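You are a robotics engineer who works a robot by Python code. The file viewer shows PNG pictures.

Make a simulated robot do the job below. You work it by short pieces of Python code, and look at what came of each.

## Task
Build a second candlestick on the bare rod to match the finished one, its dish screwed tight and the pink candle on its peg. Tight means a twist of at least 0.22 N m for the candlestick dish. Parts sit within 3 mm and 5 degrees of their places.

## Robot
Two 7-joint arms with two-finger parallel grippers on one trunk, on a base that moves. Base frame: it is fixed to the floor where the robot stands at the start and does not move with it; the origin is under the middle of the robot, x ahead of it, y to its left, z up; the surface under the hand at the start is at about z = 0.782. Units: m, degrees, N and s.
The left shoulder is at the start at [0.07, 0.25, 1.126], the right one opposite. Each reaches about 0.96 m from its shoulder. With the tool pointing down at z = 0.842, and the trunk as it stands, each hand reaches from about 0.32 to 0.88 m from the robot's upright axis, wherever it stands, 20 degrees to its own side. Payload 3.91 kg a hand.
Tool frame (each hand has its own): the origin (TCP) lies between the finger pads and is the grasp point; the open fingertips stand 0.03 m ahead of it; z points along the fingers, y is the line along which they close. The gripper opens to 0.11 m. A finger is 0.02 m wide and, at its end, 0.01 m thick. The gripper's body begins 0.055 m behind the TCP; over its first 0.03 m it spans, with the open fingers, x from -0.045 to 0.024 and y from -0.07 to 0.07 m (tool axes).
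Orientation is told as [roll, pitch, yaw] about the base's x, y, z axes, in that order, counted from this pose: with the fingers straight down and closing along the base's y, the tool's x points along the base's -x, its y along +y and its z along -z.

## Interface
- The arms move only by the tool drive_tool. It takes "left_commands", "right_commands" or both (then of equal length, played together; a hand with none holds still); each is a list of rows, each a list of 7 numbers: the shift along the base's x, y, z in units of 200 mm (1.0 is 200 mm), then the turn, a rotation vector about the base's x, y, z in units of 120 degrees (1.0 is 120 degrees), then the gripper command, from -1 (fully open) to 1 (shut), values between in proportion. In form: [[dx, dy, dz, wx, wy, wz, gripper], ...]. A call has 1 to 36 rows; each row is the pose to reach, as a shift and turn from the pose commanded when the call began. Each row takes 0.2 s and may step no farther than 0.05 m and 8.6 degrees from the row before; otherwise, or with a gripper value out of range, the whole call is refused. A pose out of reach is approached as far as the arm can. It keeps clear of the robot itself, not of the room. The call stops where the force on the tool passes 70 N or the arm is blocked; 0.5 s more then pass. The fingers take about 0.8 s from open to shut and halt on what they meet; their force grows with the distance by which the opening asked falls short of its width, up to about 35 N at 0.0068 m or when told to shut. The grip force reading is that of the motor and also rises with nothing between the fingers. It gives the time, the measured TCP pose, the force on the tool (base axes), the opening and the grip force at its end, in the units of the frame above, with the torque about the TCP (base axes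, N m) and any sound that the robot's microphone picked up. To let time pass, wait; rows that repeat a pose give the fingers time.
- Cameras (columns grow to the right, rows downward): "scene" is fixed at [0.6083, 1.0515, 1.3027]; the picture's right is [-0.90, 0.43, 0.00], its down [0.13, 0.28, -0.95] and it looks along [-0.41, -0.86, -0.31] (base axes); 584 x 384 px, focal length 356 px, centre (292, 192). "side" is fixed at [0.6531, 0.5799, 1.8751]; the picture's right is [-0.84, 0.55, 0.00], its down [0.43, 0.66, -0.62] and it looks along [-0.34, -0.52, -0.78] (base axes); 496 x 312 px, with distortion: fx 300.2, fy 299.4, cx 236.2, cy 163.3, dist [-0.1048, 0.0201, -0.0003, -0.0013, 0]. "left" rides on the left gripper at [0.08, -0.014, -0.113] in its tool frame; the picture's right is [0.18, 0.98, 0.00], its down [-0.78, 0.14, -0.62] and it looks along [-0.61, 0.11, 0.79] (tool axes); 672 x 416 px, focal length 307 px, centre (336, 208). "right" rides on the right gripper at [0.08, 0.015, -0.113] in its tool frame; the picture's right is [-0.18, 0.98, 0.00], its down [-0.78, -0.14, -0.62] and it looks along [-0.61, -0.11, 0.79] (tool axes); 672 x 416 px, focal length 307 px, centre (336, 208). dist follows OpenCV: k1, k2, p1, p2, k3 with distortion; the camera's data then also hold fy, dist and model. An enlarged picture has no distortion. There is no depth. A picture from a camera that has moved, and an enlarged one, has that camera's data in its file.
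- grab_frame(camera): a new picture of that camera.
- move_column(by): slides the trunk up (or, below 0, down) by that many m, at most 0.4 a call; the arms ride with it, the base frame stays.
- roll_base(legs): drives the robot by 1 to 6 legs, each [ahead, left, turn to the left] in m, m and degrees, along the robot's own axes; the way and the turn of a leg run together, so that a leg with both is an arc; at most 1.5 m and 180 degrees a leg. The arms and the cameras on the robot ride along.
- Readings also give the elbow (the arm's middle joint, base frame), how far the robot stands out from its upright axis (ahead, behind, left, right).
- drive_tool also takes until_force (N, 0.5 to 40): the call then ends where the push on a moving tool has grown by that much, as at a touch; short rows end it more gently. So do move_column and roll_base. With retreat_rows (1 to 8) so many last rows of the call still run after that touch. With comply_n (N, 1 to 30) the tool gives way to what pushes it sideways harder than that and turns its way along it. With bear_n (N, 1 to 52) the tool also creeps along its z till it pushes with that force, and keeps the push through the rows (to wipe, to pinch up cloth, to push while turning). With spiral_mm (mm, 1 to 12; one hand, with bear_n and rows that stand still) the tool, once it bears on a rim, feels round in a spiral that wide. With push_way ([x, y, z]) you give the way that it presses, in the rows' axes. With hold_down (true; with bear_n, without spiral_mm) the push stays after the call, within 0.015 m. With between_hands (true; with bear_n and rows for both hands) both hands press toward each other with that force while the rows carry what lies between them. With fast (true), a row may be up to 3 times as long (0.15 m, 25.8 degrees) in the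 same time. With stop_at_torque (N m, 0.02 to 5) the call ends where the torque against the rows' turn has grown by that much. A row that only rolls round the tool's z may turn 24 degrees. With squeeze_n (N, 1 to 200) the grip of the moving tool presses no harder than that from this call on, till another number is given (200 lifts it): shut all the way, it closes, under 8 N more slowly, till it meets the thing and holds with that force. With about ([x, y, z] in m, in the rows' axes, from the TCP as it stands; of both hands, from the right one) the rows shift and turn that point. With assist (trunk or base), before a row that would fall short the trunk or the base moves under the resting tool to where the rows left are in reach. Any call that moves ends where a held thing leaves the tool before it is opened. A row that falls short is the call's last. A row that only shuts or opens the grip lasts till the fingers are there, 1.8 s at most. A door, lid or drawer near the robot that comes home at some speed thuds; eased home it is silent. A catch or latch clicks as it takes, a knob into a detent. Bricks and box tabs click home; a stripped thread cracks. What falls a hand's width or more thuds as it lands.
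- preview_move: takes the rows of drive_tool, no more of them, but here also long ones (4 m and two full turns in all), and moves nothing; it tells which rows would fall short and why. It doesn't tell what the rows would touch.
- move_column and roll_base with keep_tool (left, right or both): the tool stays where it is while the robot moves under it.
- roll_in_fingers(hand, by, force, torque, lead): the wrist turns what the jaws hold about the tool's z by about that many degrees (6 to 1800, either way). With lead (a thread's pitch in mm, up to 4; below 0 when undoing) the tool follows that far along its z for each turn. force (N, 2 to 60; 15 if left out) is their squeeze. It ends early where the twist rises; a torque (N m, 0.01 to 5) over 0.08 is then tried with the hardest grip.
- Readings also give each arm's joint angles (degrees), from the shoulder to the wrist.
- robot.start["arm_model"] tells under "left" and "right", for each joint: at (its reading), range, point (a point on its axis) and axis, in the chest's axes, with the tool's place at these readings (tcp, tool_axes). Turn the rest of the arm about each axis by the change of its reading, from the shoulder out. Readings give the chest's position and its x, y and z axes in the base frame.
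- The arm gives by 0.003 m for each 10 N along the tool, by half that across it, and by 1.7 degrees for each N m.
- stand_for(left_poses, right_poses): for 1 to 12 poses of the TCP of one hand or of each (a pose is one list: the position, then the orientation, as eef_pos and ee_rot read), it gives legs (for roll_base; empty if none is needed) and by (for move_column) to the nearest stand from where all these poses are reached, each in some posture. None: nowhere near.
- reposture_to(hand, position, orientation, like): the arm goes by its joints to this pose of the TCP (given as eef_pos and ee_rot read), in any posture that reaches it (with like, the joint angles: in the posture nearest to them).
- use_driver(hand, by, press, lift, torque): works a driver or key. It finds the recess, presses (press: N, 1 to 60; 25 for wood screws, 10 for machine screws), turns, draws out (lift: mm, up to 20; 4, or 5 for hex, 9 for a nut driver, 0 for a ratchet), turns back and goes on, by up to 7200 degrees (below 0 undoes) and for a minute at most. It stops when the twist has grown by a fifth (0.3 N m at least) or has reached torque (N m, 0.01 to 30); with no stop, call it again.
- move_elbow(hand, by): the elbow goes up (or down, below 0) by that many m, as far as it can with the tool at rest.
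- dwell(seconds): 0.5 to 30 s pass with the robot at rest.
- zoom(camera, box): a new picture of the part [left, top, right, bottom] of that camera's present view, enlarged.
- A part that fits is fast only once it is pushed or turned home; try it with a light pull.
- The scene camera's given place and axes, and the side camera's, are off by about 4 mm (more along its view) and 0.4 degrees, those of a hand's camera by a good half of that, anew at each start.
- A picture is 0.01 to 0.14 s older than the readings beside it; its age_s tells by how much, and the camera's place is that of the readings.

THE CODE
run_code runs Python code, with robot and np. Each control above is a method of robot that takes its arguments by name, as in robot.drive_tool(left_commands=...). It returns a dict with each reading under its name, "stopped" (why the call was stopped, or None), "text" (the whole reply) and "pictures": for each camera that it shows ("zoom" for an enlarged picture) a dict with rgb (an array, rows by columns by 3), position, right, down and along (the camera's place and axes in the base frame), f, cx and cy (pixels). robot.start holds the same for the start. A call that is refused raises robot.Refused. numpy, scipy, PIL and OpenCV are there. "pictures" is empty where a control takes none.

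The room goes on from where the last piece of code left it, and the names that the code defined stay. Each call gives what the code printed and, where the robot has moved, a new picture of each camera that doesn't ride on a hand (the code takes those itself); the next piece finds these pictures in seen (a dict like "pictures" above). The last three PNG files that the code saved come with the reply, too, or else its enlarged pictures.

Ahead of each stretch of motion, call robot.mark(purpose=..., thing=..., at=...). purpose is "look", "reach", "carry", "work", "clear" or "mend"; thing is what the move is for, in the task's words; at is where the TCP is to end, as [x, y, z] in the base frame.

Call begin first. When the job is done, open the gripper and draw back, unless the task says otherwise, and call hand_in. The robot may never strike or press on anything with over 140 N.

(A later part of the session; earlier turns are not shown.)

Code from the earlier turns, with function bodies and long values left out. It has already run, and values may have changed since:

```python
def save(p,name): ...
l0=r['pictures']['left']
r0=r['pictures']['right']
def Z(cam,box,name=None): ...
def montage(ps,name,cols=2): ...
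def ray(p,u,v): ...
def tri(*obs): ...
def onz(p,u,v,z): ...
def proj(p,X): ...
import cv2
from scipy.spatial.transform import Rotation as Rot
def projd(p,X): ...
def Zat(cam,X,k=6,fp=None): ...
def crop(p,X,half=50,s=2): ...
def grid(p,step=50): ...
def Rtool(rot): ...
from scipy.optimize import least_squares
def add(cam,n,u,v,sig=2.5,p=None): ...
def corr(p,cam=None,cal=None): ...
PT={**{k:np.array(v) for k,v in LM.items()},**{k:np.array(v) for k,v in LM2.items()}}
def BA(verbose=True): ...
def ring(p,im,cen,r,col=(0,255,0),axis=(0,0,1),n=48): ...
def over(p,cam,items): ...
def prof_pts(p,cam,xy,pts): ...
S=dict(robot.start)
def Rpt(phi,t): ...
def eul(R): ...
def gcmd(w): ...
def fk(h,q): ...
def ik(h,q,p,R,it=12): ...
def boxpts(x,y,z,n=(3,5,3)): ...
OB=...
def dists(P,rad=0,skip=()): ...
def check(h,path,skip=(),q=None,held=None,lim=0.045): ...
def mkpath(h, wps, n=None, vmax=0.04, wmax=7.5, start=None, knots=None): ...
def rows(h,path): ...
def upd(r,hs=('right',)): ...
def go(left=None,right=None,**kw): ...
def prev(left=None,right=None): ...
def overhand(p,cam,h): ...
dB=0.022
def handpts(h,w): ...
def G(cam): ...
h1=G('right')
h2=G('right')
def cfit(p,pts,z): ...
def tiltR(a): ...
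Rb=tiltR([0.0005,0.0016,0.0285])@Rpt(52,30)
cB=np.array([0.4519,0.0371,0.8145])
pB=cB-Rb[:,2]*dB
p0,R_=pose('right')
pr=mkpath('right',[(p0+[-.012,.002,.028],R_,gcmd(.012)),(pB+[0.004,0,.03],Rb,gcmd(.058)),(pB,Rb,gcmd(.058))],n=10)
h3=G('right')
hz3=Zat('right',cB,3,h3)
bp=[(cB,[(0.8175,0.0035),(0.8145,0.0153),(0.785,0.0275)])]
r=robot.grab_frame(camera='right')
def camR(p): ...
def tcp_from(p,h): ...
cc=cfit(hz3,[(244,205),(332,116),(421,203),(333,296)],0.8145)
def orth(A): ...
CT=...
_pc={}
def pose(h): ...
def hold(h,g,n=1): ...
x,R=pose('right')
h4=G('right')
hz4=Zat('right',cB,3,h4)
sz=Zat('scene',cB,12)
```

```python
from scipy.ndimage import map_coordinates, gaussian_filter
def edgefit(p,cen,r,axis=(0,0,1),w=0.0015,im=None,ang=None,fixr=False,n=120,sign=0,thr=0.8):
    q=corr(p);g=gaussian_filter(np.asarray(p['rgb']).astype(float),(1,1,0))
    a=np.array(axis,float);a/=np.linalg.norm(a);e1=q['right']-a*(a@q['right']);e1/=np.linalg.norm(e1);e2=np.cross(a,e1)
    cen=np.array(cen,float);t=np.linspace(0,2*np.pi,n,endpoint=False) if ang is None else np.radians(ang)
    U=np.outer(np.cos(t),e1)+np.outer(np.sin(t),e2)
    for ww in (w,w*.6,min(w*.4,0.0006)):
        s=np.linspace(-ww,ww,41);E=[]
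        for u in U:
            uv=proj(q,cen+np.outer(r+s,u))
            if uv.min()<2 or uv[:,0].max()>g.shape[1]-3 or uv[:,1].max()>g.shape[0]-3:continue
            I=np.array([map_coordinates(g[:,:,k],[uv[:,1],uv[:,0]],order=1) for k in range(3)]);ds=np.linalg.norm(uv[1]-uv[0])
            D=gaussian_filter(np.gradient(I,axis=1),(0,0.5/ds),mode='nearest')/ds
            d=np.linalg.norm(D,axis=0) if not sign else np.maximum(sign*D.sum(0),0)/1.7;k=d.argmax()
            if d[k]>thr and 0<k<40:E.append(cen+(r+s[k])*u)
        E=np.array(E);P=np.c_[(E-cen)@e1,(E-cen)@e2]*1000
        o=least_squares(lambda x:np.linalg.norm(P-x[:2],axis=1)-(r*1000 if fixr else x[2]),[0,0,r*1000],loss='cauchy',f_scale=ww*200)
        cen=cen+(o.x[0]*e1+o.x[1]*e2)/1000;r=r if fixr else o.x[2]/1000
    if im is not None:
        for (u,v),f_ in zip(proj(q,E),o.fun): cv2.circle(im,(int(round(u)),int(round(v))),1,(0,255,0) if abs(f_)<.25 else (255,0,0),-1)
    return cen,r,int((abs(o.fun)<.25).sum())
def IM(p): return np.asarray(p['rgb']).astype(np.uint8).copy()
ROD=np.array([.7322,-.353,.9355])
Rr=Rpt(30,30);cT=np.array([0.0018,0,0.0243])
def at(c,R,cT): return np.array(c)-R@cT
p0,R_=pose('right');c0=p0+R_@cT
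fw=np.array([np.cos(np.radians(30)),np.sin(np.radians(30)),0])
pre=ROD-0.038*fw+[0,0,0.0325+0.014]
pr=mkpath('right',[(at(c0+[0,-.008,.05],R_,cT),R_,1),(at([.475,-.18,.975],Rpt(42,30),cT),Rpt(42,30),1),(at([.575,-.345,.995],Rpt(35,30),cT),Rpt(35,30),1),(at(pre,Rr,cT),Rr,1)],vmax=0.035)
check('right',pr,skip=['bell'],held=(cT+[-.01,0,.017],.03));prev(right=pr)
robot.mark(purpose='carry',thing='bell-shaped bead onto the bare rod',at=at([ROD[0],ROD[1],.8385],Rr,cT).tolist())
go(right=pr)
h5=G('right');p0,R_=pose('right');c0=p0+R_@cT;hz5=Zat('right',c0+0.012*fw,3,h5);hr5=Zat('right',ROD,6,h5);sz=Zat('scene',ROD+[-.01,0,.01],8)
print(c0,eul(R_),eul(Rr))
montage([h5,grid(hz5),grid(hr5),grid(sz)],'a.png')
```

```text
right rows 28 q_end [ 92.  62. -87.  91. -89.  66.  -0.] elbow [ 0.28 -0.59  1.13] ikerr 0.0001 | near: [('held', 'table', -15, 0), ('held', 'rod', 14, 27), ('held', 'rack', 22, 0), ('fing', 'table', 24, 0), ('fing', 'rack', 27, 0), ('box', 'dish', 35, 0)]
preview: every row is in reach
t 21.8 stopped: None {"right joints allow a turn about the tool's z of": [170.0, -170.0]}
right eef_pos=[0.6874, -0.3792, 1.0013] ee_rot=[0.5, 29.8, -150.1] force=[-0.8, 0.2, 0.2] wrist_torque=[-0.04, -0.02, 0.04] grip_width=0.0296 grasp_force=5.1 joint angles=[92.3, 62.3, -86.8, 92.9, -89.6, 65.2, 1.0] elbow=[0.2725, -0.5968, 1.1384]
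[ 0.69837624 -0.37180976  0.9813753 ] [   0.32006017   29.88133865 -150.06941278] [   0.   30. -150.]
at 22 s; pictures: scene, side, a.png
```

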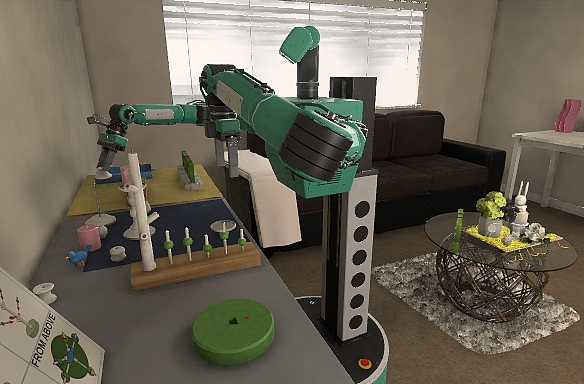

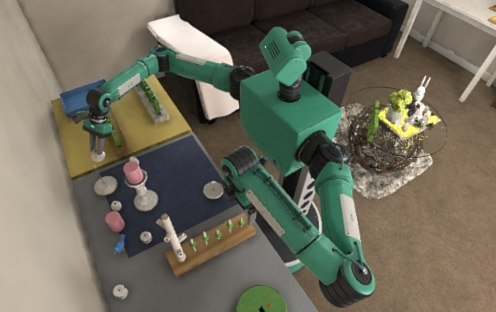

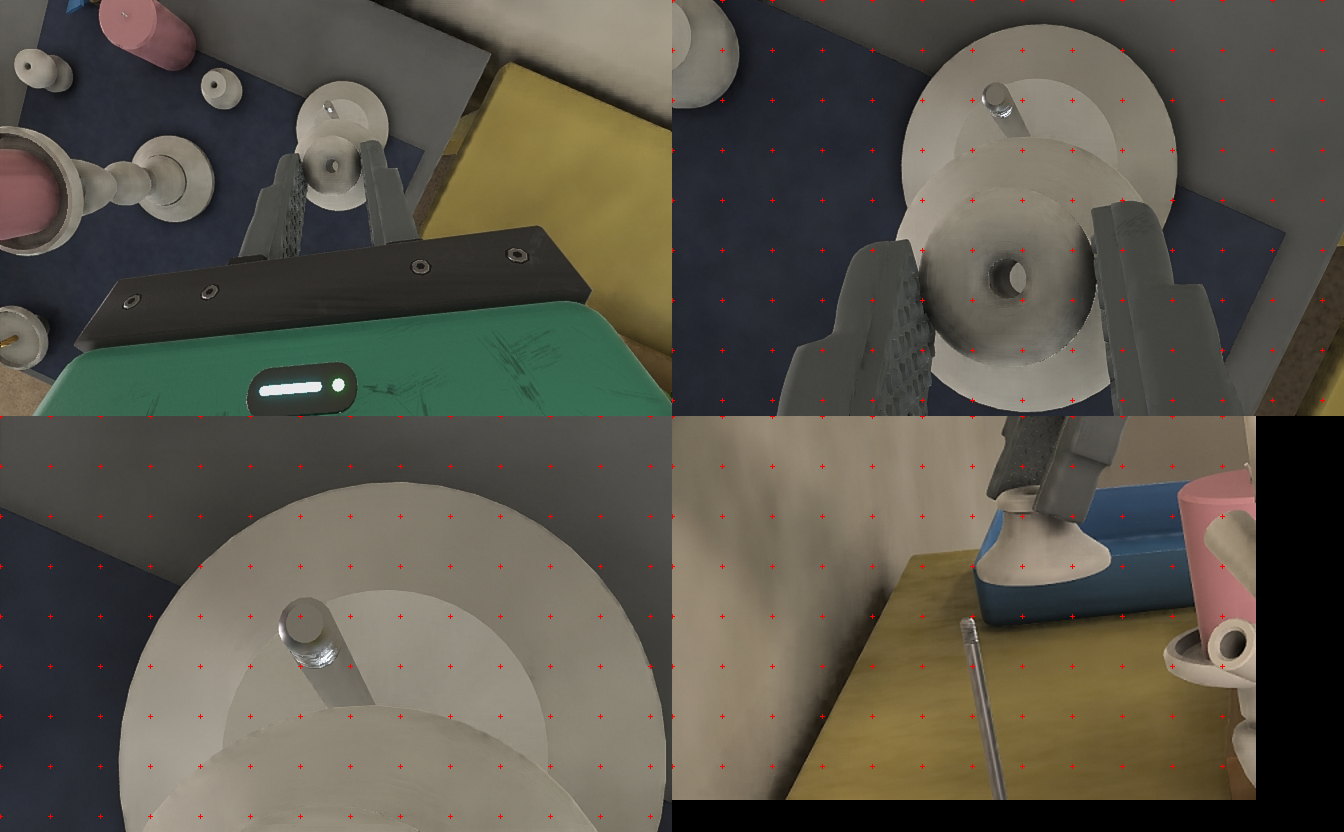

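```python
add('right','rodtop',304,627-416,2,hr5)
hb5=Zat('right',PT['ball'],6,h5);hc5=Zat('right',PT['wick'],6,h5);hf5=Z('right',[0,110,230,260]);hf5['cam']='right';hd5=Zat('right',PT['peg'],6,h5)
i1=IM(hz5);i2=IM(hr5);i3=IM(hb5)
col=edgefit(hz5,onz(corr(hz5),1008-672,277,c0[2]),.0151,im=i1);print('collar',col)
bas=edgefit(hz5,onz(corr(hz5),1028-672,274,c0[2]-.029),.0273,im=i1,w=.001);print('base',bas)
tip=edgefit(hr5,onz(corr(hr5),304,211,.9355),.0019,w=.0005,im=i2);print('tip',tip)
ft=edgefit(hr5,onz(corr(hr5),387,342,.8064),.028,im=i2,w=.002);print('foot top',ft)
fb=edgefit(hr5,onz(corr(hr5),392,345,.791),.051,im=i2,w=.002);print('foot rim',fb)
bt=edgefit(hb5,PT['ball'],.012,im=i3,w=.002);print('ball top',bt)
montage([i1,i2,grid(hb5),grid(hc5),hf5,grid(hd5)],'a.png')
```

```text
collar (array([ 0.69864004, -0.37071778,  0.9814    ]), np.float64(0.015128878274967774), 102)
base (array([ 0.69895431, -0.37157733,  0.9524    ]), np.float64(0.02739361450418199), 76)
tip (array([ 0.73207596, -0.35067995,  0.9355    ]), np.float64(0.002005988330374054), 109)
foot top (array([ 0.73205803, -0.35056146,  0.8064    ]), np.float64(0.028985897838018946), 55)
foot rim (array([ 0.73197477, -0.35058178,  0.791     ]), np.float64(0.050937940809487756), 66)
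ball top (array([ 0.72600052, -0.21508757,  0.8199886 ]), np.float64(0.01198478129368897), 45)
at 22 s; pictures: a.png
```

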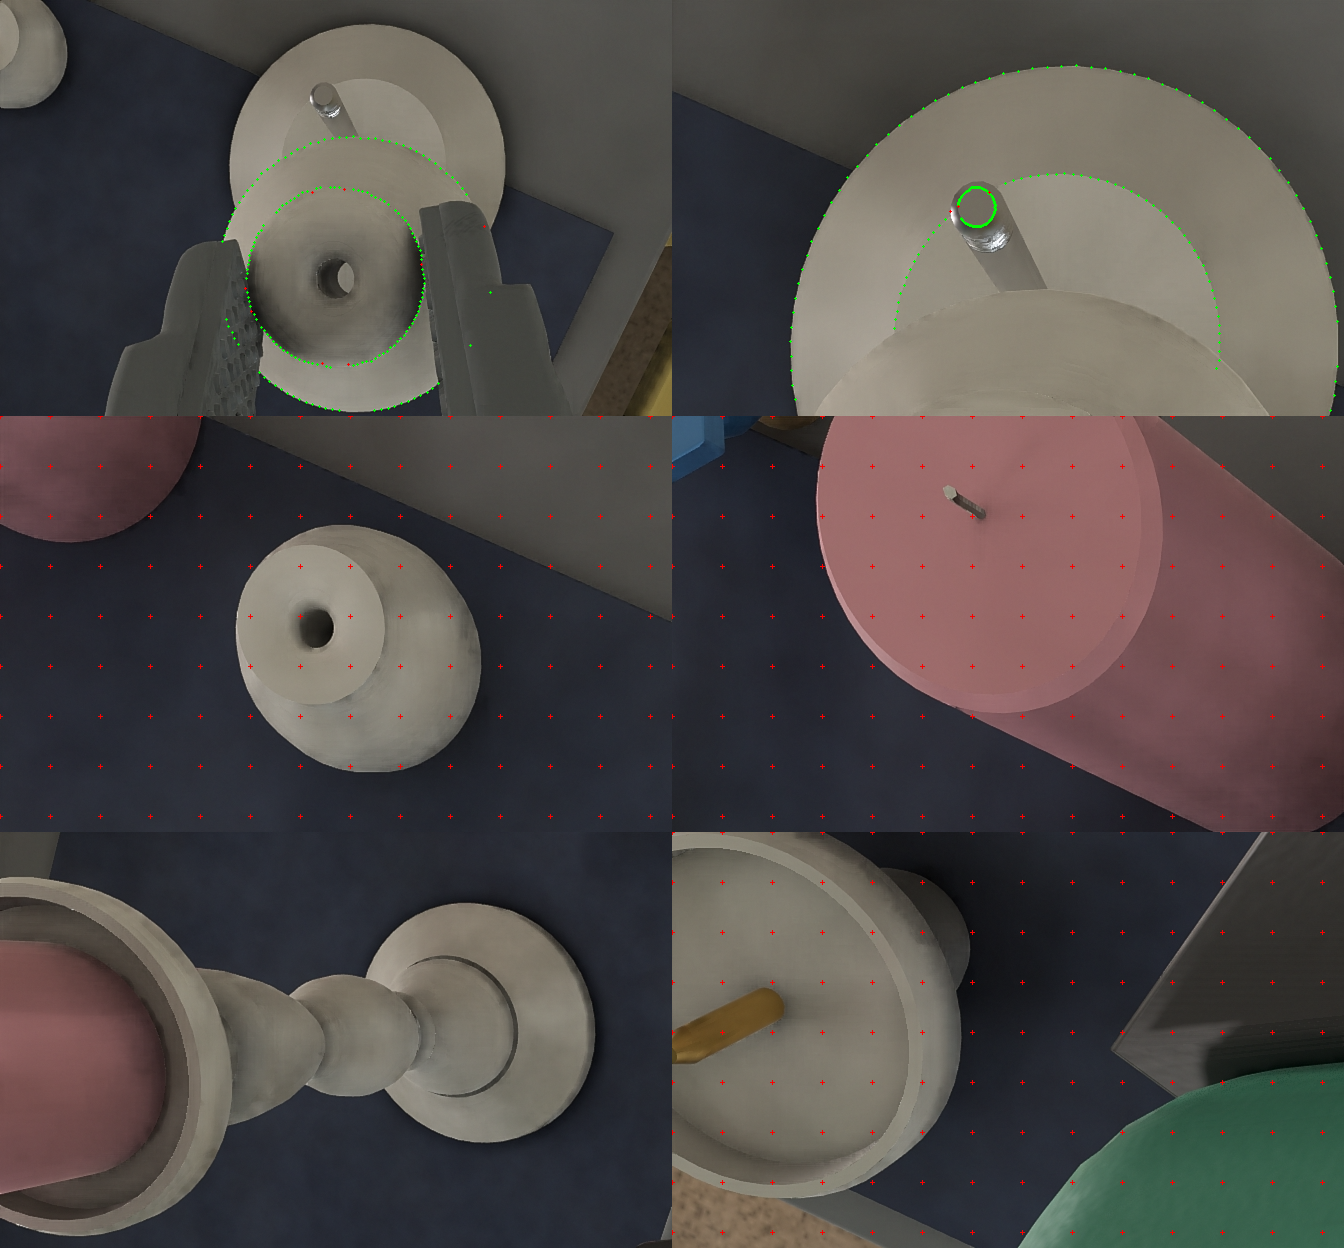

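```python
ROD=np.array([.73207,-.35065,.9355])
p0,R_=pose('right');ax=(col[0]-bas[0]);ax/=np.linalg.norm(ax)
botT=R_.T@(bas[0]-ax*.0035-p0);colT=R_.T@(col[0]-p0);basT=R_.T@(bas[0]-p0)
R1=tiltR(ax).T@R_
pr=mkpath('right',[(at(ROD+[0,0,.011]-fw*.008,R1,botT),R1,1),(at(ROD+[0,0,.004],R1,botT),R1,1)],n=6)
go(right=pr)
def bellstate(name='a.png'):
    h=G('right');p0,R_=pose('right');hz=Zat('right',p0+R_@colT,4,h);hzz=Zat('right',p0+R_@colT,14,h);im=IM(hz)
    c1=edgefit(hz,p0+R_@colT,.0151,im=im,w=.001);c2=edgefit(hz,p0+R_@basT,.0274,im=im,w=.001);print('collar',c1,'\nbase',c2)
    im2=IM(hzz);ring(corr(hzz),im2,ROD,.002);ring(corr(hzz),im2,ROD-[0,0,.001],.003,(255,0,0))
    montage([im,im2,Zat('scene',p0+R_@botT,8)],name);return c1,c2
c1,c2=bellstate()
```

```text
t 23.3 stopped: None {"right joints allow a turn about the tool's z of": [170.0, -170.0]}
right eef_pos=[0.7216, -0.3586, 0.9927] ee_rot=[-1.6, 30.0, -151.1] force=[-0.5, 0.0, -0.4] wrist_torque=[0.02, 0.0, 0.01] grip_width=0.0296 grasp_force=5.4 joint angles=[90.8, 56.7, -86.3, 86.3, -88.4, 64.3, -0.1] elbow=[0.3053, -0.5742, 1.1307]
collar (array([ 0.73290986, -0.35192864,  0.97204389]), np.float64(0.015174114012391772), 107) 
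base (array([ 0.73286217, -0.35193476,  0.94302969]), np.float64(0.027459886667513984), 83)
at 23 s; pictures: scene, side, a.png
```

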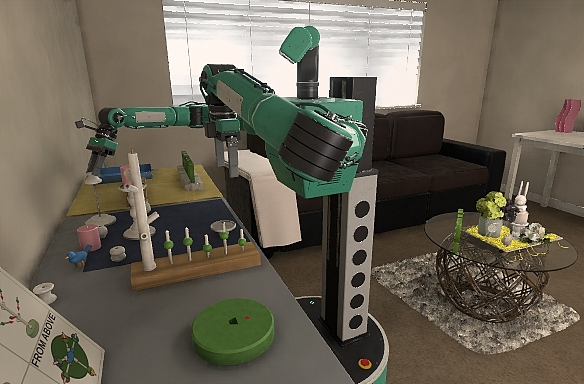

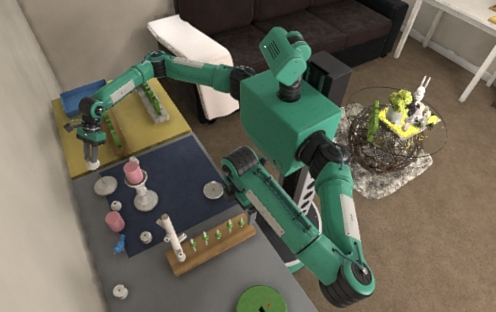

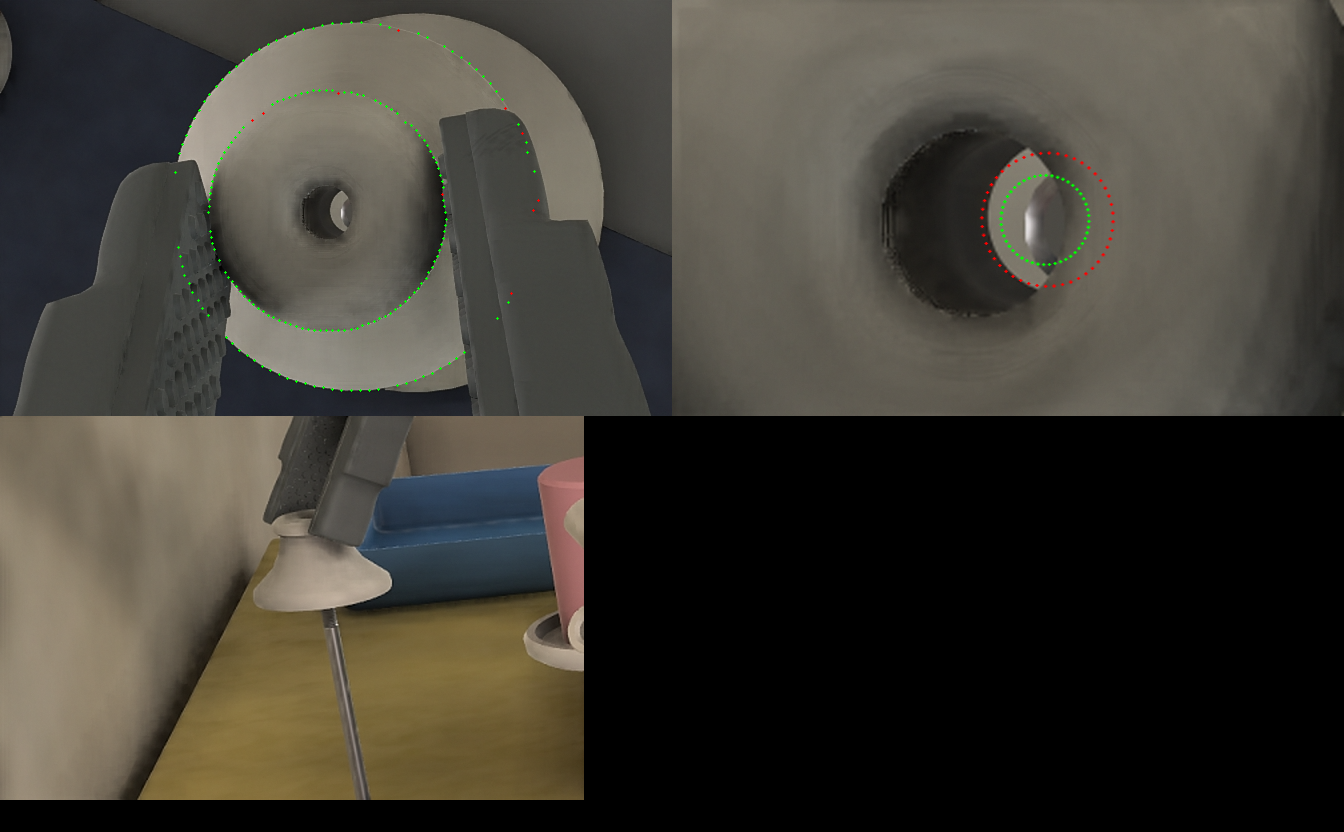

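```python
h=G('right');p0,R_=pose('right');hz=Zat('right',p0+R_@colT,4,h);hzz=Zat('right',p0+R_@colT,14,h);im=IM(hz);im2=IM(hzz)
fb=edgefit(hz,[*ROD[:2],.791],.05094,im=im,w=.003,fixr=True,ang=np.r_[-80:-30:2,-10:100:2]);print('foot',fb)
t2=edgefit(hzz,onz(corr(hzz),1091-672,228,.9345),.003,im=im2,w=.0005,fixr=True,ang=np.r_[135:225:3]);print('tip',t2)
b2=edgefit(hzz,onz(corr(hzz),1069-672,217,.9415),.0036,im=im2,w=.0005,ang=np.r_[125:235:3]);print('bore',b2)
montage([im,im2],'a.png')
```

```text
foot (array([ 0.73235084, -0.35245   ,  0.791     ]), 0.05094, 61)
tip (array([ 0.73250706, -0.35260413,  0.9345    ]), 0.003, 28)
bore (array([ 0.73281871, -0.35202353,  0.9415    ]), np.float64(0.003387283864859735), 37)
at 23 s; pictures: a.png
```

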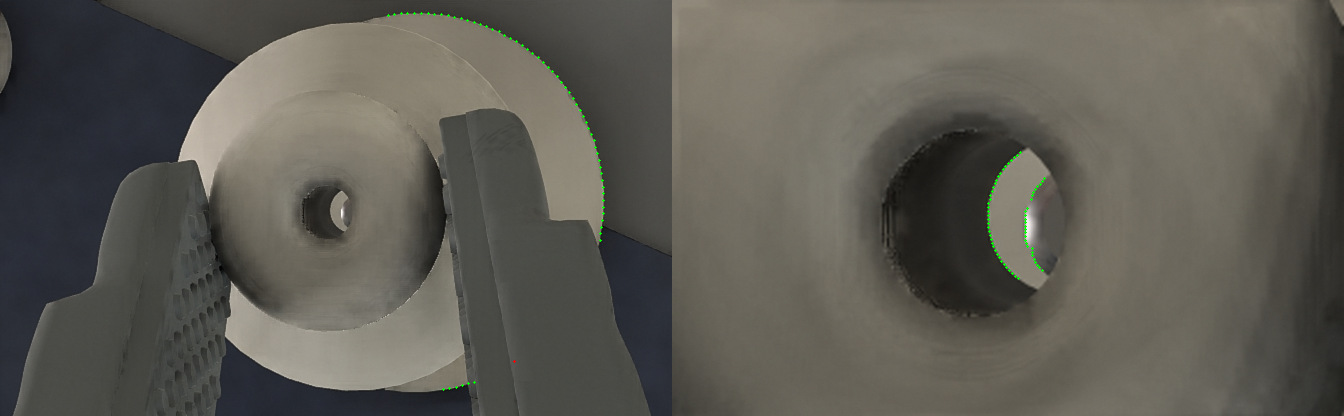

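```python
def line(h,d0,dzs,g=1.,R=None):
    p,R_=pose(h);return [(p+[d0[0],d0[1],dz],R_ if R is None else R,g) for dz in dzs]
D=(p0+R_@botT)[2]-.8064;print(D)
dz=np.r_[-.002,-.005,-.008,np.arange(-.013,-D+.005,-.005),-D+.003,-D+.001,-D,-D-.001]
go(right=line('right',[-.0004,-.0006],dz),until_force=3)
p0,R_=pose('right');print(p0+R_@botT)
h=G('right');montage([Zat('right',p0+R_@colT,3,h),Zat('scene',p0+R_@botT+[0,0,.04],6)],'a.png')
```

```text
0.1331297196084803
t 29.7 stopped: None {"right joints allow a turn about the tool's z of": [170.0, -170.0]}
right eef_pos=[0.7209, -0.3595, 0.8597] ee_rot=[-1.6, 30.0, -151.1] force=[0.1, -0.7, 1.0] wrist_torque=[0.01, 0.0, 0.04] grip_width=0.0296 grasp_force=4.9 joint angles=[80.1, 55.8, -90.2, 84.6, -92.8, 51.0, -1.1] elbow=[0.3078, -0.5703, 1.0849]
[ 0.73183632 -0.35090961  0.80592305]
at 30 s; pictures: scene, side, a.png
```

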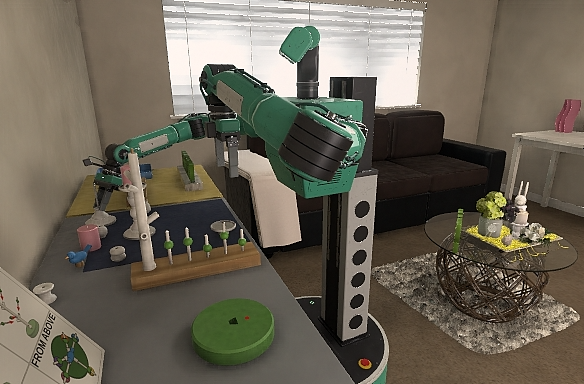

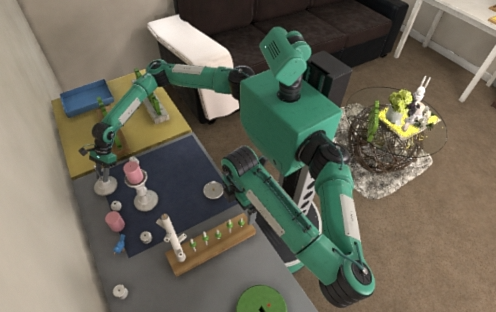

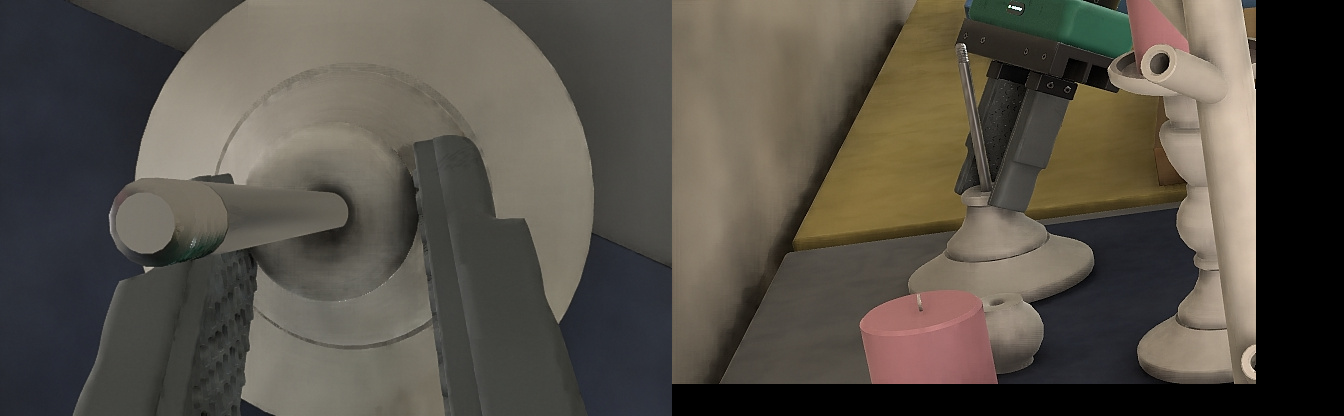

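```python
BALL=np.array([.726,-.216,.802]);ROD=np.array([.7322,-.3513,.9355])
for n in('rod','foot','foot2'): OB[n]=(ROD[:2],)+OB[n][1:]
OB['bell']=(ROD[:2],.016,.8,.842)
for t in(15,22,30):
  for phi in(30,45,60,75,90):
    R=Rpt(phi,t);print(t,phi,end=' ')
    check('right',[(at(BALL,R,[0,0,.019]),R,gcmd(.062))],skip=['ball','table'],lim=.04)
```

```text
15 30 right rows 1 q_end [ 82.  37. -96.  78. -97.  64.  14.] elbow [ 0.4  -0.47  1.08] ikerr 0.0 | near: [('wrist', 'fin_candle', 6, 0), ('body', 'fin_stem', 6, 0), ('wrist', 'fin_dish', 10, 0), ('flange', 'fin_dish', 14, 0), ('body', 'fin_dish', 14, 0), ('fore', 'fin_candle', 14, 0), ('fore', 'fin_dish', 18, 0), ('fing', 'candle', 23, 0), ('flange', 'fin_candle', 25, 0), ('box', 'fin_dish', 27, 0), ('body', 'fin_candle', 30, 0), ('box', 'fin_stem', 30, 0), ('flange', 'fin_stem', 32, 0), ('fing', 'fin_foot', 34, 0), ('wrist', 'fin_stem', 34, 0), ('body', 'candle', 35, 0)]
15 45 right rows 1 q_end [ 81.  37. -95.  76. -93.  65.  -5.] elbow [ 0.4  -0.47  1.08] ikerr 0.0 | near: [('body', 'fin_stem', 9, 0), ('body', 'fin_dish', 11, 0), ('wrist', 'fin_candle', 20, 0), ('wrist', 'fin_dish', 20, 0), ('flange', 'fin_dish', 23, 0), ('fore', 'fin_candle', 28, 0), ('fore', 'fin_dish', 28, 0), ('fing', 'fin_foot', 28, 0), ('body', 'fin_candle', 28, 0), ('fing', 'candle', 34, 0), ('box', 'fin_dish', 37, 0), ('flange', 'fin_candle', 37, 0)]
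15 60 right rows 1 q_end [ 81.  36. -94.  73. -88.  66. -24.] elbow [ 0.4  -0.47  1.08] ikerr 0.0 | near: [('body', 'fin_dish', 10, 0), ('body', 'fin_stem', 21, 0), ('fing', 'fin_foot', 26, 0), ('body', 'fin_candle', 29, 0), ('wrist', 'fin_dish', 31, 0), ('flange', 'fin_dish', 33, 0), ('wrist', 'fin_candle', 33, 0), ('fore', 'fin_candle', 39, 0), ('fore', 'fin_dish', 39, 0)]
15 75 right rows 1 q_end [ 82.  35. -95.  70. -83.  68. -42.] elbow [ 0.41 -0.46  1.08] ikerr 0.0 | near: [('body', 'fin_dish', 10, 0), ('body', 'fin_stem', 25, 0), ('fing', 'fin_foot', 28, 0), ('body', 'fin_candle', 30, 0)]
15 90 right rows 1 q_end [ 83.  33. -97.  66. -78.  70. -60.] elbow [ 0.41 -0.45  1.08] ikerr 0.0002 | near: [('body', 'fin_dish', 20, 0), ('fing', 'fin_foot', 26, 0), ('body', 'fin_stem', 28, 0), ('fing', 'candle', 38, 0), ('body', 'fin_candle', 38, 0)]
22 30 right rows 1 q_end [  81.   40.  -96.   83. -101.   57.   16.] elbow [ 0.39 -0.49  1.08] ikerr 0.0 | near: [('body', 'fin_stem', -5, 0), ('wrist', 'fin_dish', 0, 0), ('wrist', 'fin_candle', 0, 0), ('flange', 'fin_dish', 6, 0), ('fore', 'fin_dish', 8, 0), ('fore', 'fin_candle', 8, 0), ('body', 'fin_dish', 14, 0), ('flange', 'fin_candle', 18, 0), ('fing', 'candle', 22, 0), ('flange', 'fin_stem', 23, 0), ('wrist', 'fin_stem', 25, 0), ('box', 'fin_dish', 30, 0), ('box', 'fin_stem', 30, 0), ('body', 'fin_candle', 32, 0), ('fore', 'fin_stem', 33, 0), ('fing', 'fin_foot', 33, 0), ('fing', 'fin_stem', 39, 0)]
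22 45 right rows 1 q_end [ 80.  40. -93.  80. -94.  58.  -5.] elbow [ 0.38 -0.49  1.07] ikerr 0.0 | near: [('body', 'fin_stem', 9, 0), ('body', 'fin_dish', 10, 0), ('wrist', 'fin_dish', 16, 0), ('wrist', 'fin_candle', 20, 0), ('flange', 'fin_dish', 21, 0), ('fore', 'fin_dish', 24, 0), ('fing', 'fin_foot', 27, 0), ('body', 'fin_candle', 28, 0), ('fore', 'fin_candle', 28, 0), ('body', 'rod', 33, 0), ('fing', 'candle', 33, 0), ('flange', 'fin_candle', 35, 0), ('flange', 'fin_stem', 38, 0), ('body', 'bell', 39, 0)]
22 60 right rows 1 q_end [ 79.  39. -92.  76. -86.  60. -26.] elbow [ 0.39 -0.49  1.07] ikerr 0.0 | near: [('body', 'fin_dish', 8, 0), ('body', 'fin_stem', 21, 0), ('fing', 'fin_foot', 26, 0), ('body', 'fin_candle', 27, 0), ('wrist', 'fin_dish', 33, 0), ('flange', 'fin_dish', 36, 0), ('wrist', 'fin_candle', 40, 0), ('body', 'rod', 40, 0)]
22 75 right rows 1 q_end [ 80.  38. -93.  71. -79.  63. -46.] elbow [ 0.4  -0.48  1.07] ikerr 0.0 | near: [('body', 'fin_dish', 16, 0), ('body', 'fin_stem', 26, 0), ('fing', 'fin_foot', 28, 0), ('wrist', 'rod', 30, 0), ('body', 'fin_candle', 35, 0), ('box', 'rod', 36, 0), ('flange', 'rod', 38, 0), ('fore', 'rod', 38, 0)]
22 90 right rows 1 q_end [ 81.  35. -95.  65. -73.  68. -65.] elbow [ 0.41 -0.46  1.08] ikerr 0.0 | near: [('wrist', 'rod', 25, 0), ('fing', 'fin_foot', 25, 0), ('body', 'fin_dish', 32, 0), ('flange', 'rod', 32, 0), ('fore', 'rod', 33, 0), ('body', 'fin_stem', 33, 0), ('fing', 'candle', 37, 0)]
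30 30 right rows 1 q_end [  79.   43.  -95.   87. -107.   49.   20.] elbow [ 0.37 -0.51  1.07] ikerr 0.0 | near: [('body', 'fin_stem', -10, 0), ('wrist', 'fin_dish', -6, 0), ('flange', 'fin_dish', 1, 0), ('wrist', 'fin_candle', 2, 0), ('fore', 'fin_dish', 2, 0), ('fore', 'fin_candle', 10, 0), ('body', 'fin_dish', 12, 0), ('flange', 'fin_candle', 16, 0), ('wrist', 'fin_stem', 18, 0), ('flange', 'fin_stem', 20, 0), ('fing', 'candle', 22, 0), ('fore', 'fin_stem', 26, 0), ('body', 'fin_candle', 30, 0), ('fing', 'fin_foot', 30, 0), ('box', 'fin_stem', 30, 0), ('fing', 'fin_stem', 33, 0), ('body', 'bell', 36, 0), ('box', 'fin_dish', 39, 0)]
30 45 right rows 1 q_end [ 78.  44. -92.  84. -95.  49.  -5.] elbow [ 0.37 -0.51  1.06] ikerr 0.0 | near: [('body', 'fin_stem', 9, 0), ('body', 'fin_dish', 12, 0), ('wrist', 'fin_dish', 17, 0), ('flange', 'fin_dish', 22, 0), ('fore', 'fin_dish', 25, 0), ('fing', 'fin_foot', 26, 0), ('body', 'fin_candle', 26, 0), ('wrist', 'fin_candle', 27, 0), ('body', 'rod', 27, 0), ('body', 'bell', 31, 0), ('fing', 'candle', 32, 0), ('fore', 'fin_candle', 35, 0), ('flange', 'fin_stem', 37, 0), ('fing', 'fin_stem', 38, 0), ('flange', 'fin_candle', 39, 0), ('wrist', 'fin_stem', 40, 0)]
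30 60 right rows 1 q_end [ 77.  42. -90.  78. -84.  53. -30.] elbow [ 0.37 -0.5   1.06] ikerr 0.0 | near: [('body', 'fin_dish', 13, 0), ('body', 'fin_stem', 21, 0), ('body', 'rod', 25, 0), ('fing', 'fin_foot', 25, 0), ('wrist', 'rod', 28, 0), ('body', 'fin_candle', 31, 0), ('flange', 'rod', 35, 0), ('fore', 'rod', 36, 0), ('box', 'bell', 39, 0), ('wrist', 'fin_dish', 40, 0)]
30 75 right rows 1 q_end [ 77.  40. -90.  72. -74.  59. -51.] elbow [ 0.38 -0.49  1.06] ikerr 0.0 | near: [('wrist', 'rod', 8, 0), ('flange', 'rod', 16, 0), ('fore', 'rod', 16, 0), ('box', 'rod', 23, 0), ('body', 'fin_dish', 27, 0), ('fing', 'fin_foot', 27, 0), ('body', 'fin_stem', 28, 0), ('box', 'bell', 32, 0), ('body', 'rod', 40, 0)]
30 90 right rows 1 q_end [ 79.  37. -93.  64. -66.  66. -71.] elbow [ 0.4  -0.47  1.06] ikerr 0.0 | near: [('wrist', 'rod', -1, 0), ('fore', 'rod', 7, 0), ('flange', 'rod', 10, 0), ('fing', 'fin_foot', 25, 0), ('box', 'rod', 27, 0), ('fing', 'candle', 36, 0), ('box', 'bell', 36, 0)]
at 30 s; pictures: none, as the robot has not moved
```

```python
Rl=Rpt(92,20);lT=np.array([0,0,.019]);pL=at(BALL,Rl,lT)
p0,R_=pose('right');g=gcmd(.062)
back=p0-R_[:,2]*.055
pr=mkpath('right',[(back,R_,g),([.708,-.335,.975],Rpt(50,24),g),([.738,-.265,.965],Rpt(85,20),g),(pL+[.008,-.006,.06],Rl,g),(pL,Rl,g)],start=(p0,R_,g),vmax=.03,wmax=6.5)
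check('right',pr,skip=['ball','table','bell','foot','foot2'],lim=.045);prev(right=pr);print(pL)
```

```text
right rows 28 q_end [ 78.  34. -89.  65. -79.  72. -65.] elbow [ 0.41 -0.46  1.06] ikerr 0.0002 | near: [('fing', 'rod', 7, 9), ('body', 'letters', 11, 3), ('body', 'rod', 19, 0), ('box', 'letters', 21, 3), ('fing', 'fin_foot', 25, 27), ('body', 'fin_dish', 26, 21), ('wrist', 'rod', 31, 27), ('fing', 'letters', 33, 4), ('body', 'fin_stem', 33, 27), ('flange', 'letters', 34, 1), ('fing', 'candle', 36, 27), ('flange', 'rod', 38, 27), ('fore', 'rod', 38, 27), ('box', 'rod', 43, 22), ('body', 'fin_candle', 43, 21)]
preview: every row is in reach
[ 0.72622679 -0.22249442  0.81985416]
at 30 s; pictures: scene, side
```

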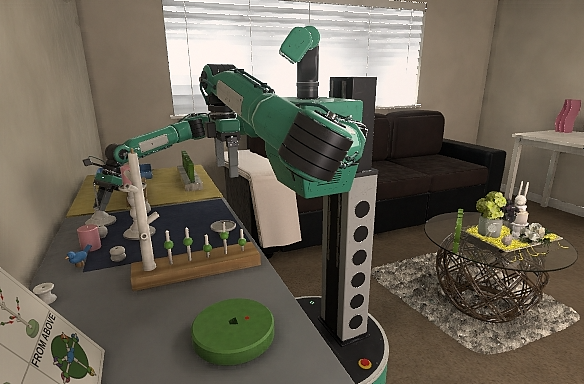

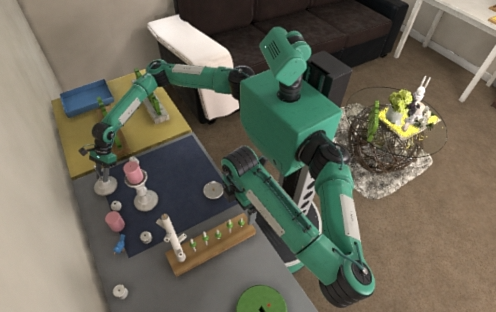

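```python
back=p0+[-.014,-.008,.05]
pr=mkpath('right',[(back,R_,g),([.708,-.355,.98],Rpt(45,25),g),([.738,-.27,.972],Rpt(85,20),g),(pL+[.008,-.006,.06],Rl,g),(pL,Rl,g)],start=(p0,R_,g),vmax=.035,wmax=7.5)
check('right',pr,skip=['ball','table','bell','foot','foot2'],lim=.035)
robot.mark(purpose='clear',thing='bell-shaped bead',at=back.tolist())
go(right=hold('right',g))
robot.mark(purpose='reach',thing='ball bead',at=pL.tolist())
go(right=pr)
h6=G('right');hz6=Zat('right',BALL,3,h6);im=IM(hz6)
bt=edgefit(hz6,[*BALL[:2],.82],.012,im=im,w=.003);be=edgefit(hz6,[*BALL[:2],.804],.0205,im=im,w=.003);print(bt,be)
p0,R_=pose('right');print(p0,'ball in tool',R_.T@(np.array([*be[0][:2],.802])-p0))
montage([h6,im,Zat('scene',BALL+[0,0,.04],4)],'a.png')
```

```text
right rows 24 q_end [ 78.  34. -89.  65. -79.  72. -65.] elbow [ 0.41 -0.46  1.06] ikerr 0.0002 | near: [('body', 'letters', 13, 1), ('fing', 'rod', 15, 9), ('body', 'rod', 19, 0), ('box', 'letters', 25, 1), ('fing', 'fin_foot', 25, 23), ('body', 'fin_dish', 26, 18), ('wrist', 'rod', 31, 23), ('body', 'fin_stem', 33, 23), ('flange', 'letters', 34, 0)]
t 30.4 stopped: None {'left_mean force': [-0.09, -0.24, -0.02], 'right_mean force': [0.04, -0.15, -0.08], "right joints allow a turn about the tool's z of": [170.0, -170.0]}
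right eef_pos=[0.721, -0.3595, 0.8593] ee_rot=[-1.8, 29.9, -151.1] force=[0.1, -1.2, 0.1] wrist_torque=[0.01, 0.0, -0.03] grip_width=0.0614 grasp_force=0.0 joint angles=[80.1, 55.8, -90.2, 84.5, -92.8, 51.0, -1.2] elbow=[0.3078, -0.5703, 1.0849]
t 35.6 stopped: None {"right joints allow a turn about the tool's z of": [240.0, -100.0]}
right eef_pos=[0.727, -0.2217, 0.82] ee_rot=[-0.3, 20.2, -87.8] force=[-0.4, -0.6, 0.6] wrist_torque=[0.03, 0.02, 0.0] grip_width=0.0614 grasp_force=0.1 joint angles=[77.9, 34.7, -87.6, 65.9, -78.8, 72.5, -64.8] elbow=[0.4064, -0.4602, 1.0566]
(array([ 0.72652449, -0.21619222,  0.82      ]), np.float64(0.01319489476760512), 110) (array([ 0.72658931, -0.2160332 ,  0.804     ]), np.float64(0.02130618794643915), 88)
[ 0.72660457 -0.22234308  0.82120991] ball in tool [-0.00074794  0.00027693  0.02020394]
at 36 s; pictures: scene, side, a.png
```

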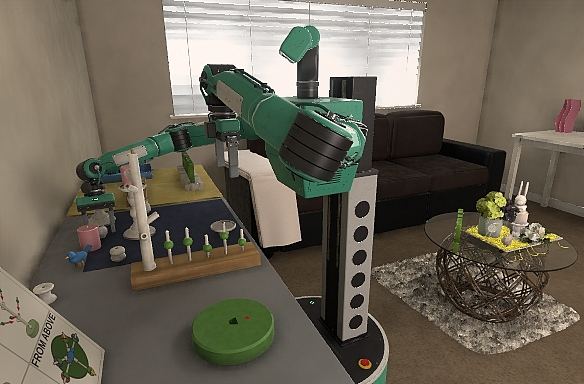

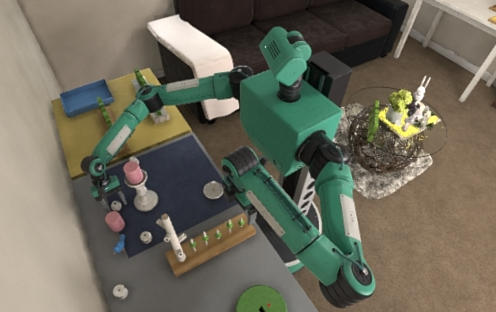

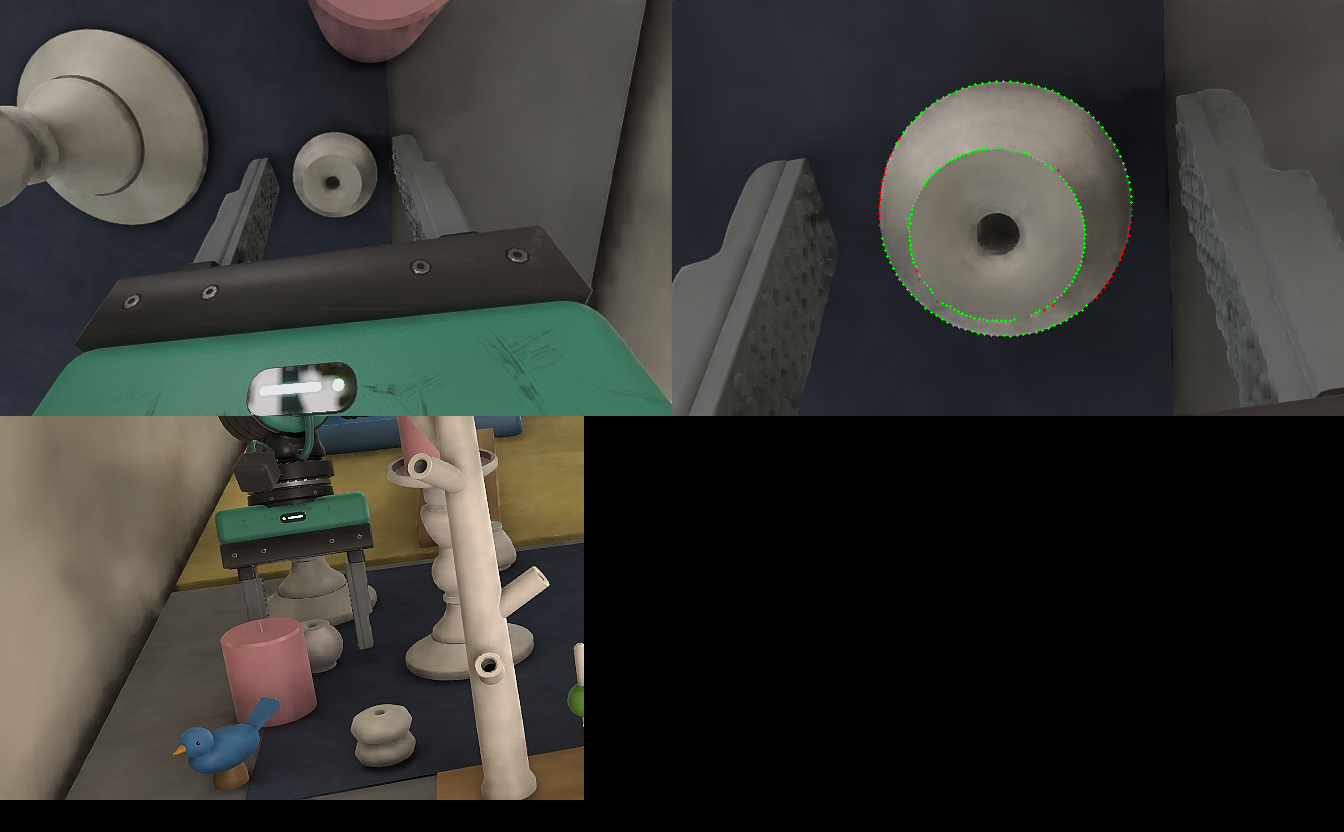

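```python
go(right=hold('right',1.),squeeze_n=7)
h7=G('right');hz7=Zat('right',BALL,3,h7);im=IM(hz7)
bt=edgefit(hz7,bt[0],.0132,im=im,w=.002);be=edgefit(hz7,be[0],.0213,im=im,w=.002);print(bt,be)
p0,R_=pose('right');topT=R_.T@(bt[0]-p0);eqT=R_.T@(be[0]-p0);botT=R_.T@(np.array([*be[0][:2],.784])-p0)
ims=[im]
if 0.036<S['right_grip_width']<0.045:
    Rz=lambda a:Rot.from_euler('z',a,degrees=True).as_matrix()
    R2=Rz(-17)@R_
    pre=ROD+[.002,.03,.016]
    pr=mkpath('right',[(p0+[.006,-.003,.06],R_,1),(at([.738,-.255,.935],R_,botT),R_,1),(at(pre,R2,botT),R2,1)],vmax=.03)
    check('right',pr,skip=['ball','table'],lim=.04)
    robot.mark(purpose='carry',thing='ball bead onto the bare rod',at=at([*ROD[:2],.842],R2,botT).tolist())
    go(right=pr)
    h8=G('right');p0,R_=pose('right');hz8=Zat('right',p0+R_@botT+[0,-.015,0],3,h8);sz=Zat('scene',p0+R_@botT,12);ims+=[grid(hz8),grid(sz)]
montage(ims,'a.png')
```

```text
t 37.6 stopped: None {'left_mean force': [0.0, -0.08, 0.17], 'right_mean force': [-0.01, 0.08, 0.03], "right joints allow a turn about the tool's z of": [240.0, -100.0]}
right eef_pos=[0.7271, -0.2212, 0.8196] ee_rot=[-0.3, 20.1, -87.8] force=[0.1, 0.8, -0.3] wrist_torque=[0.0, 0.0, 0.02] grip_width=0.041 grasp_force=8.9 joint angles=[77.9, 34.7, -87.7, 65.9, -79.0, 72.5, -64.8] elbow=[0.4064, -0.4602, 1.0566]
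(array([ 0.72530559, -0.21697211,  0.82      ]), np.float64(0.013117117463362558), 113) (array([ 0.72543934, -0.21694477,  0.804     ]), np.float64(0.021286258633368176), 81)
right rows 12 q_end [ 91.  44. -85.  67. -76.  83. -52.] elbow [ 0.37 -0.51  1.13] ikerr 0.0001 | near: [('body', 'fin_dish', 24, 3), ('fing', 'rod', 30, 11), ('wrist', 'rod', 33, 0), ('body', 'fin_stem', 35, 0), ('fing', 'candle', 37, 0), ('flange', 'rod', 39, 0), ('body', 'fin_candle', 40, 3)]
t 40.5 stopped: None {"right joints allow a turn about the tool's z of": [230.0, -120.0]}
right eef_pos=[0.7337, -0.3258, 0.987] ee_rot=[-0.4, 20.2, -104.9] force=[0.1, 0.1, 0.8] wrist_torque=[0.02, -0.01, -0.01] grip_width=0.041 grasp_force=8.5 joint angles=[91.1, 44.8, -84.9, 68.3, -75.5, 83.2, -51.8] elbow=[0.3677, -0.5207, 1.132]
at 40 s; pictures: scene, side, a.png
```

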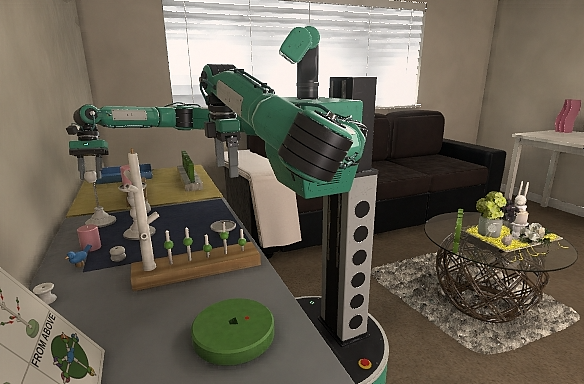

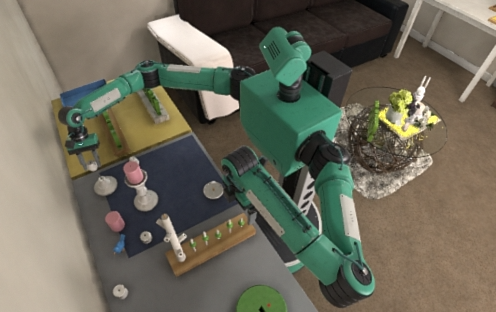

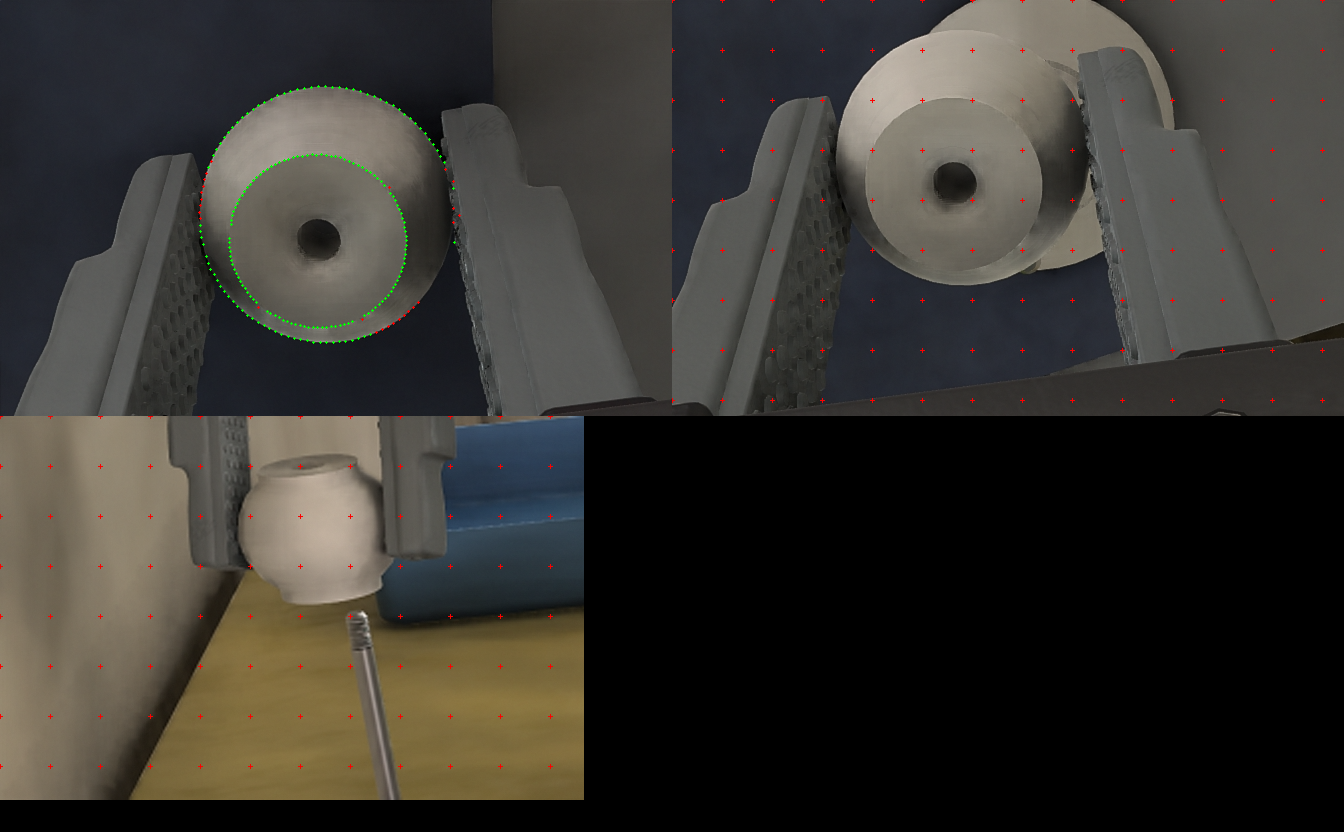

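```python
p0,R_=pose('right');hz=Zat('right',p0+R_@botT+[.005,0,0],3,h8);hzz=Zat('right',ROD,14,h8);im=IM(hz);im2=IM(hzz)
bt=edgefit(hz,p0+R_@topT,.0131,im=im,w=.001);be=edgefit(hz,p0+R_@eqT,.0213,im=im,w=.001);print(bt,be)
fb=edgefit(hz,[*ROD[:2],.791],.05094,im=im,w=.003,fixr=True,ang=np.r_[-88:-65:1.5,5:135:3]);print('foot',fb)
t2=edgefit(hzz,[*fb[0][:2],.9345],.003,im=im2,w=.001,fixr=True,ang=np.r_[-120:0:3]);print('tip',t2)
print(prof_pts(sz,'scene',be[0],[(258,54),(357,45),(280,182),(382,173),(240,118)]),prof_pts(sz,'scene',ROD,[(357,197)]))
montage([im,im2],'a.png')
```

```text
(array([ 0.73460747, -0.32141753,  0.98731083]), np.float64(0.013128273521093551), 115) (array([ 0.73457493, -0.32130108,  0.97131067]), np.float64(0.021272047468115), 76)
foot (array([ 0.73231201, -0.35218086,  0.791     ]), 0.05094, 59)
tip (array([ 0.73253037, -0.35209626,  0.9345    ]), 0.003, 38)
[(0.9885, 0.0121), (0.9877, 0.013), (0.9501, 0.0128), (0.9487, 0.0133), (0.9705, 0.0197)] [(0.9348, 0.0009)]
at 40 s; pictures: a.png
```

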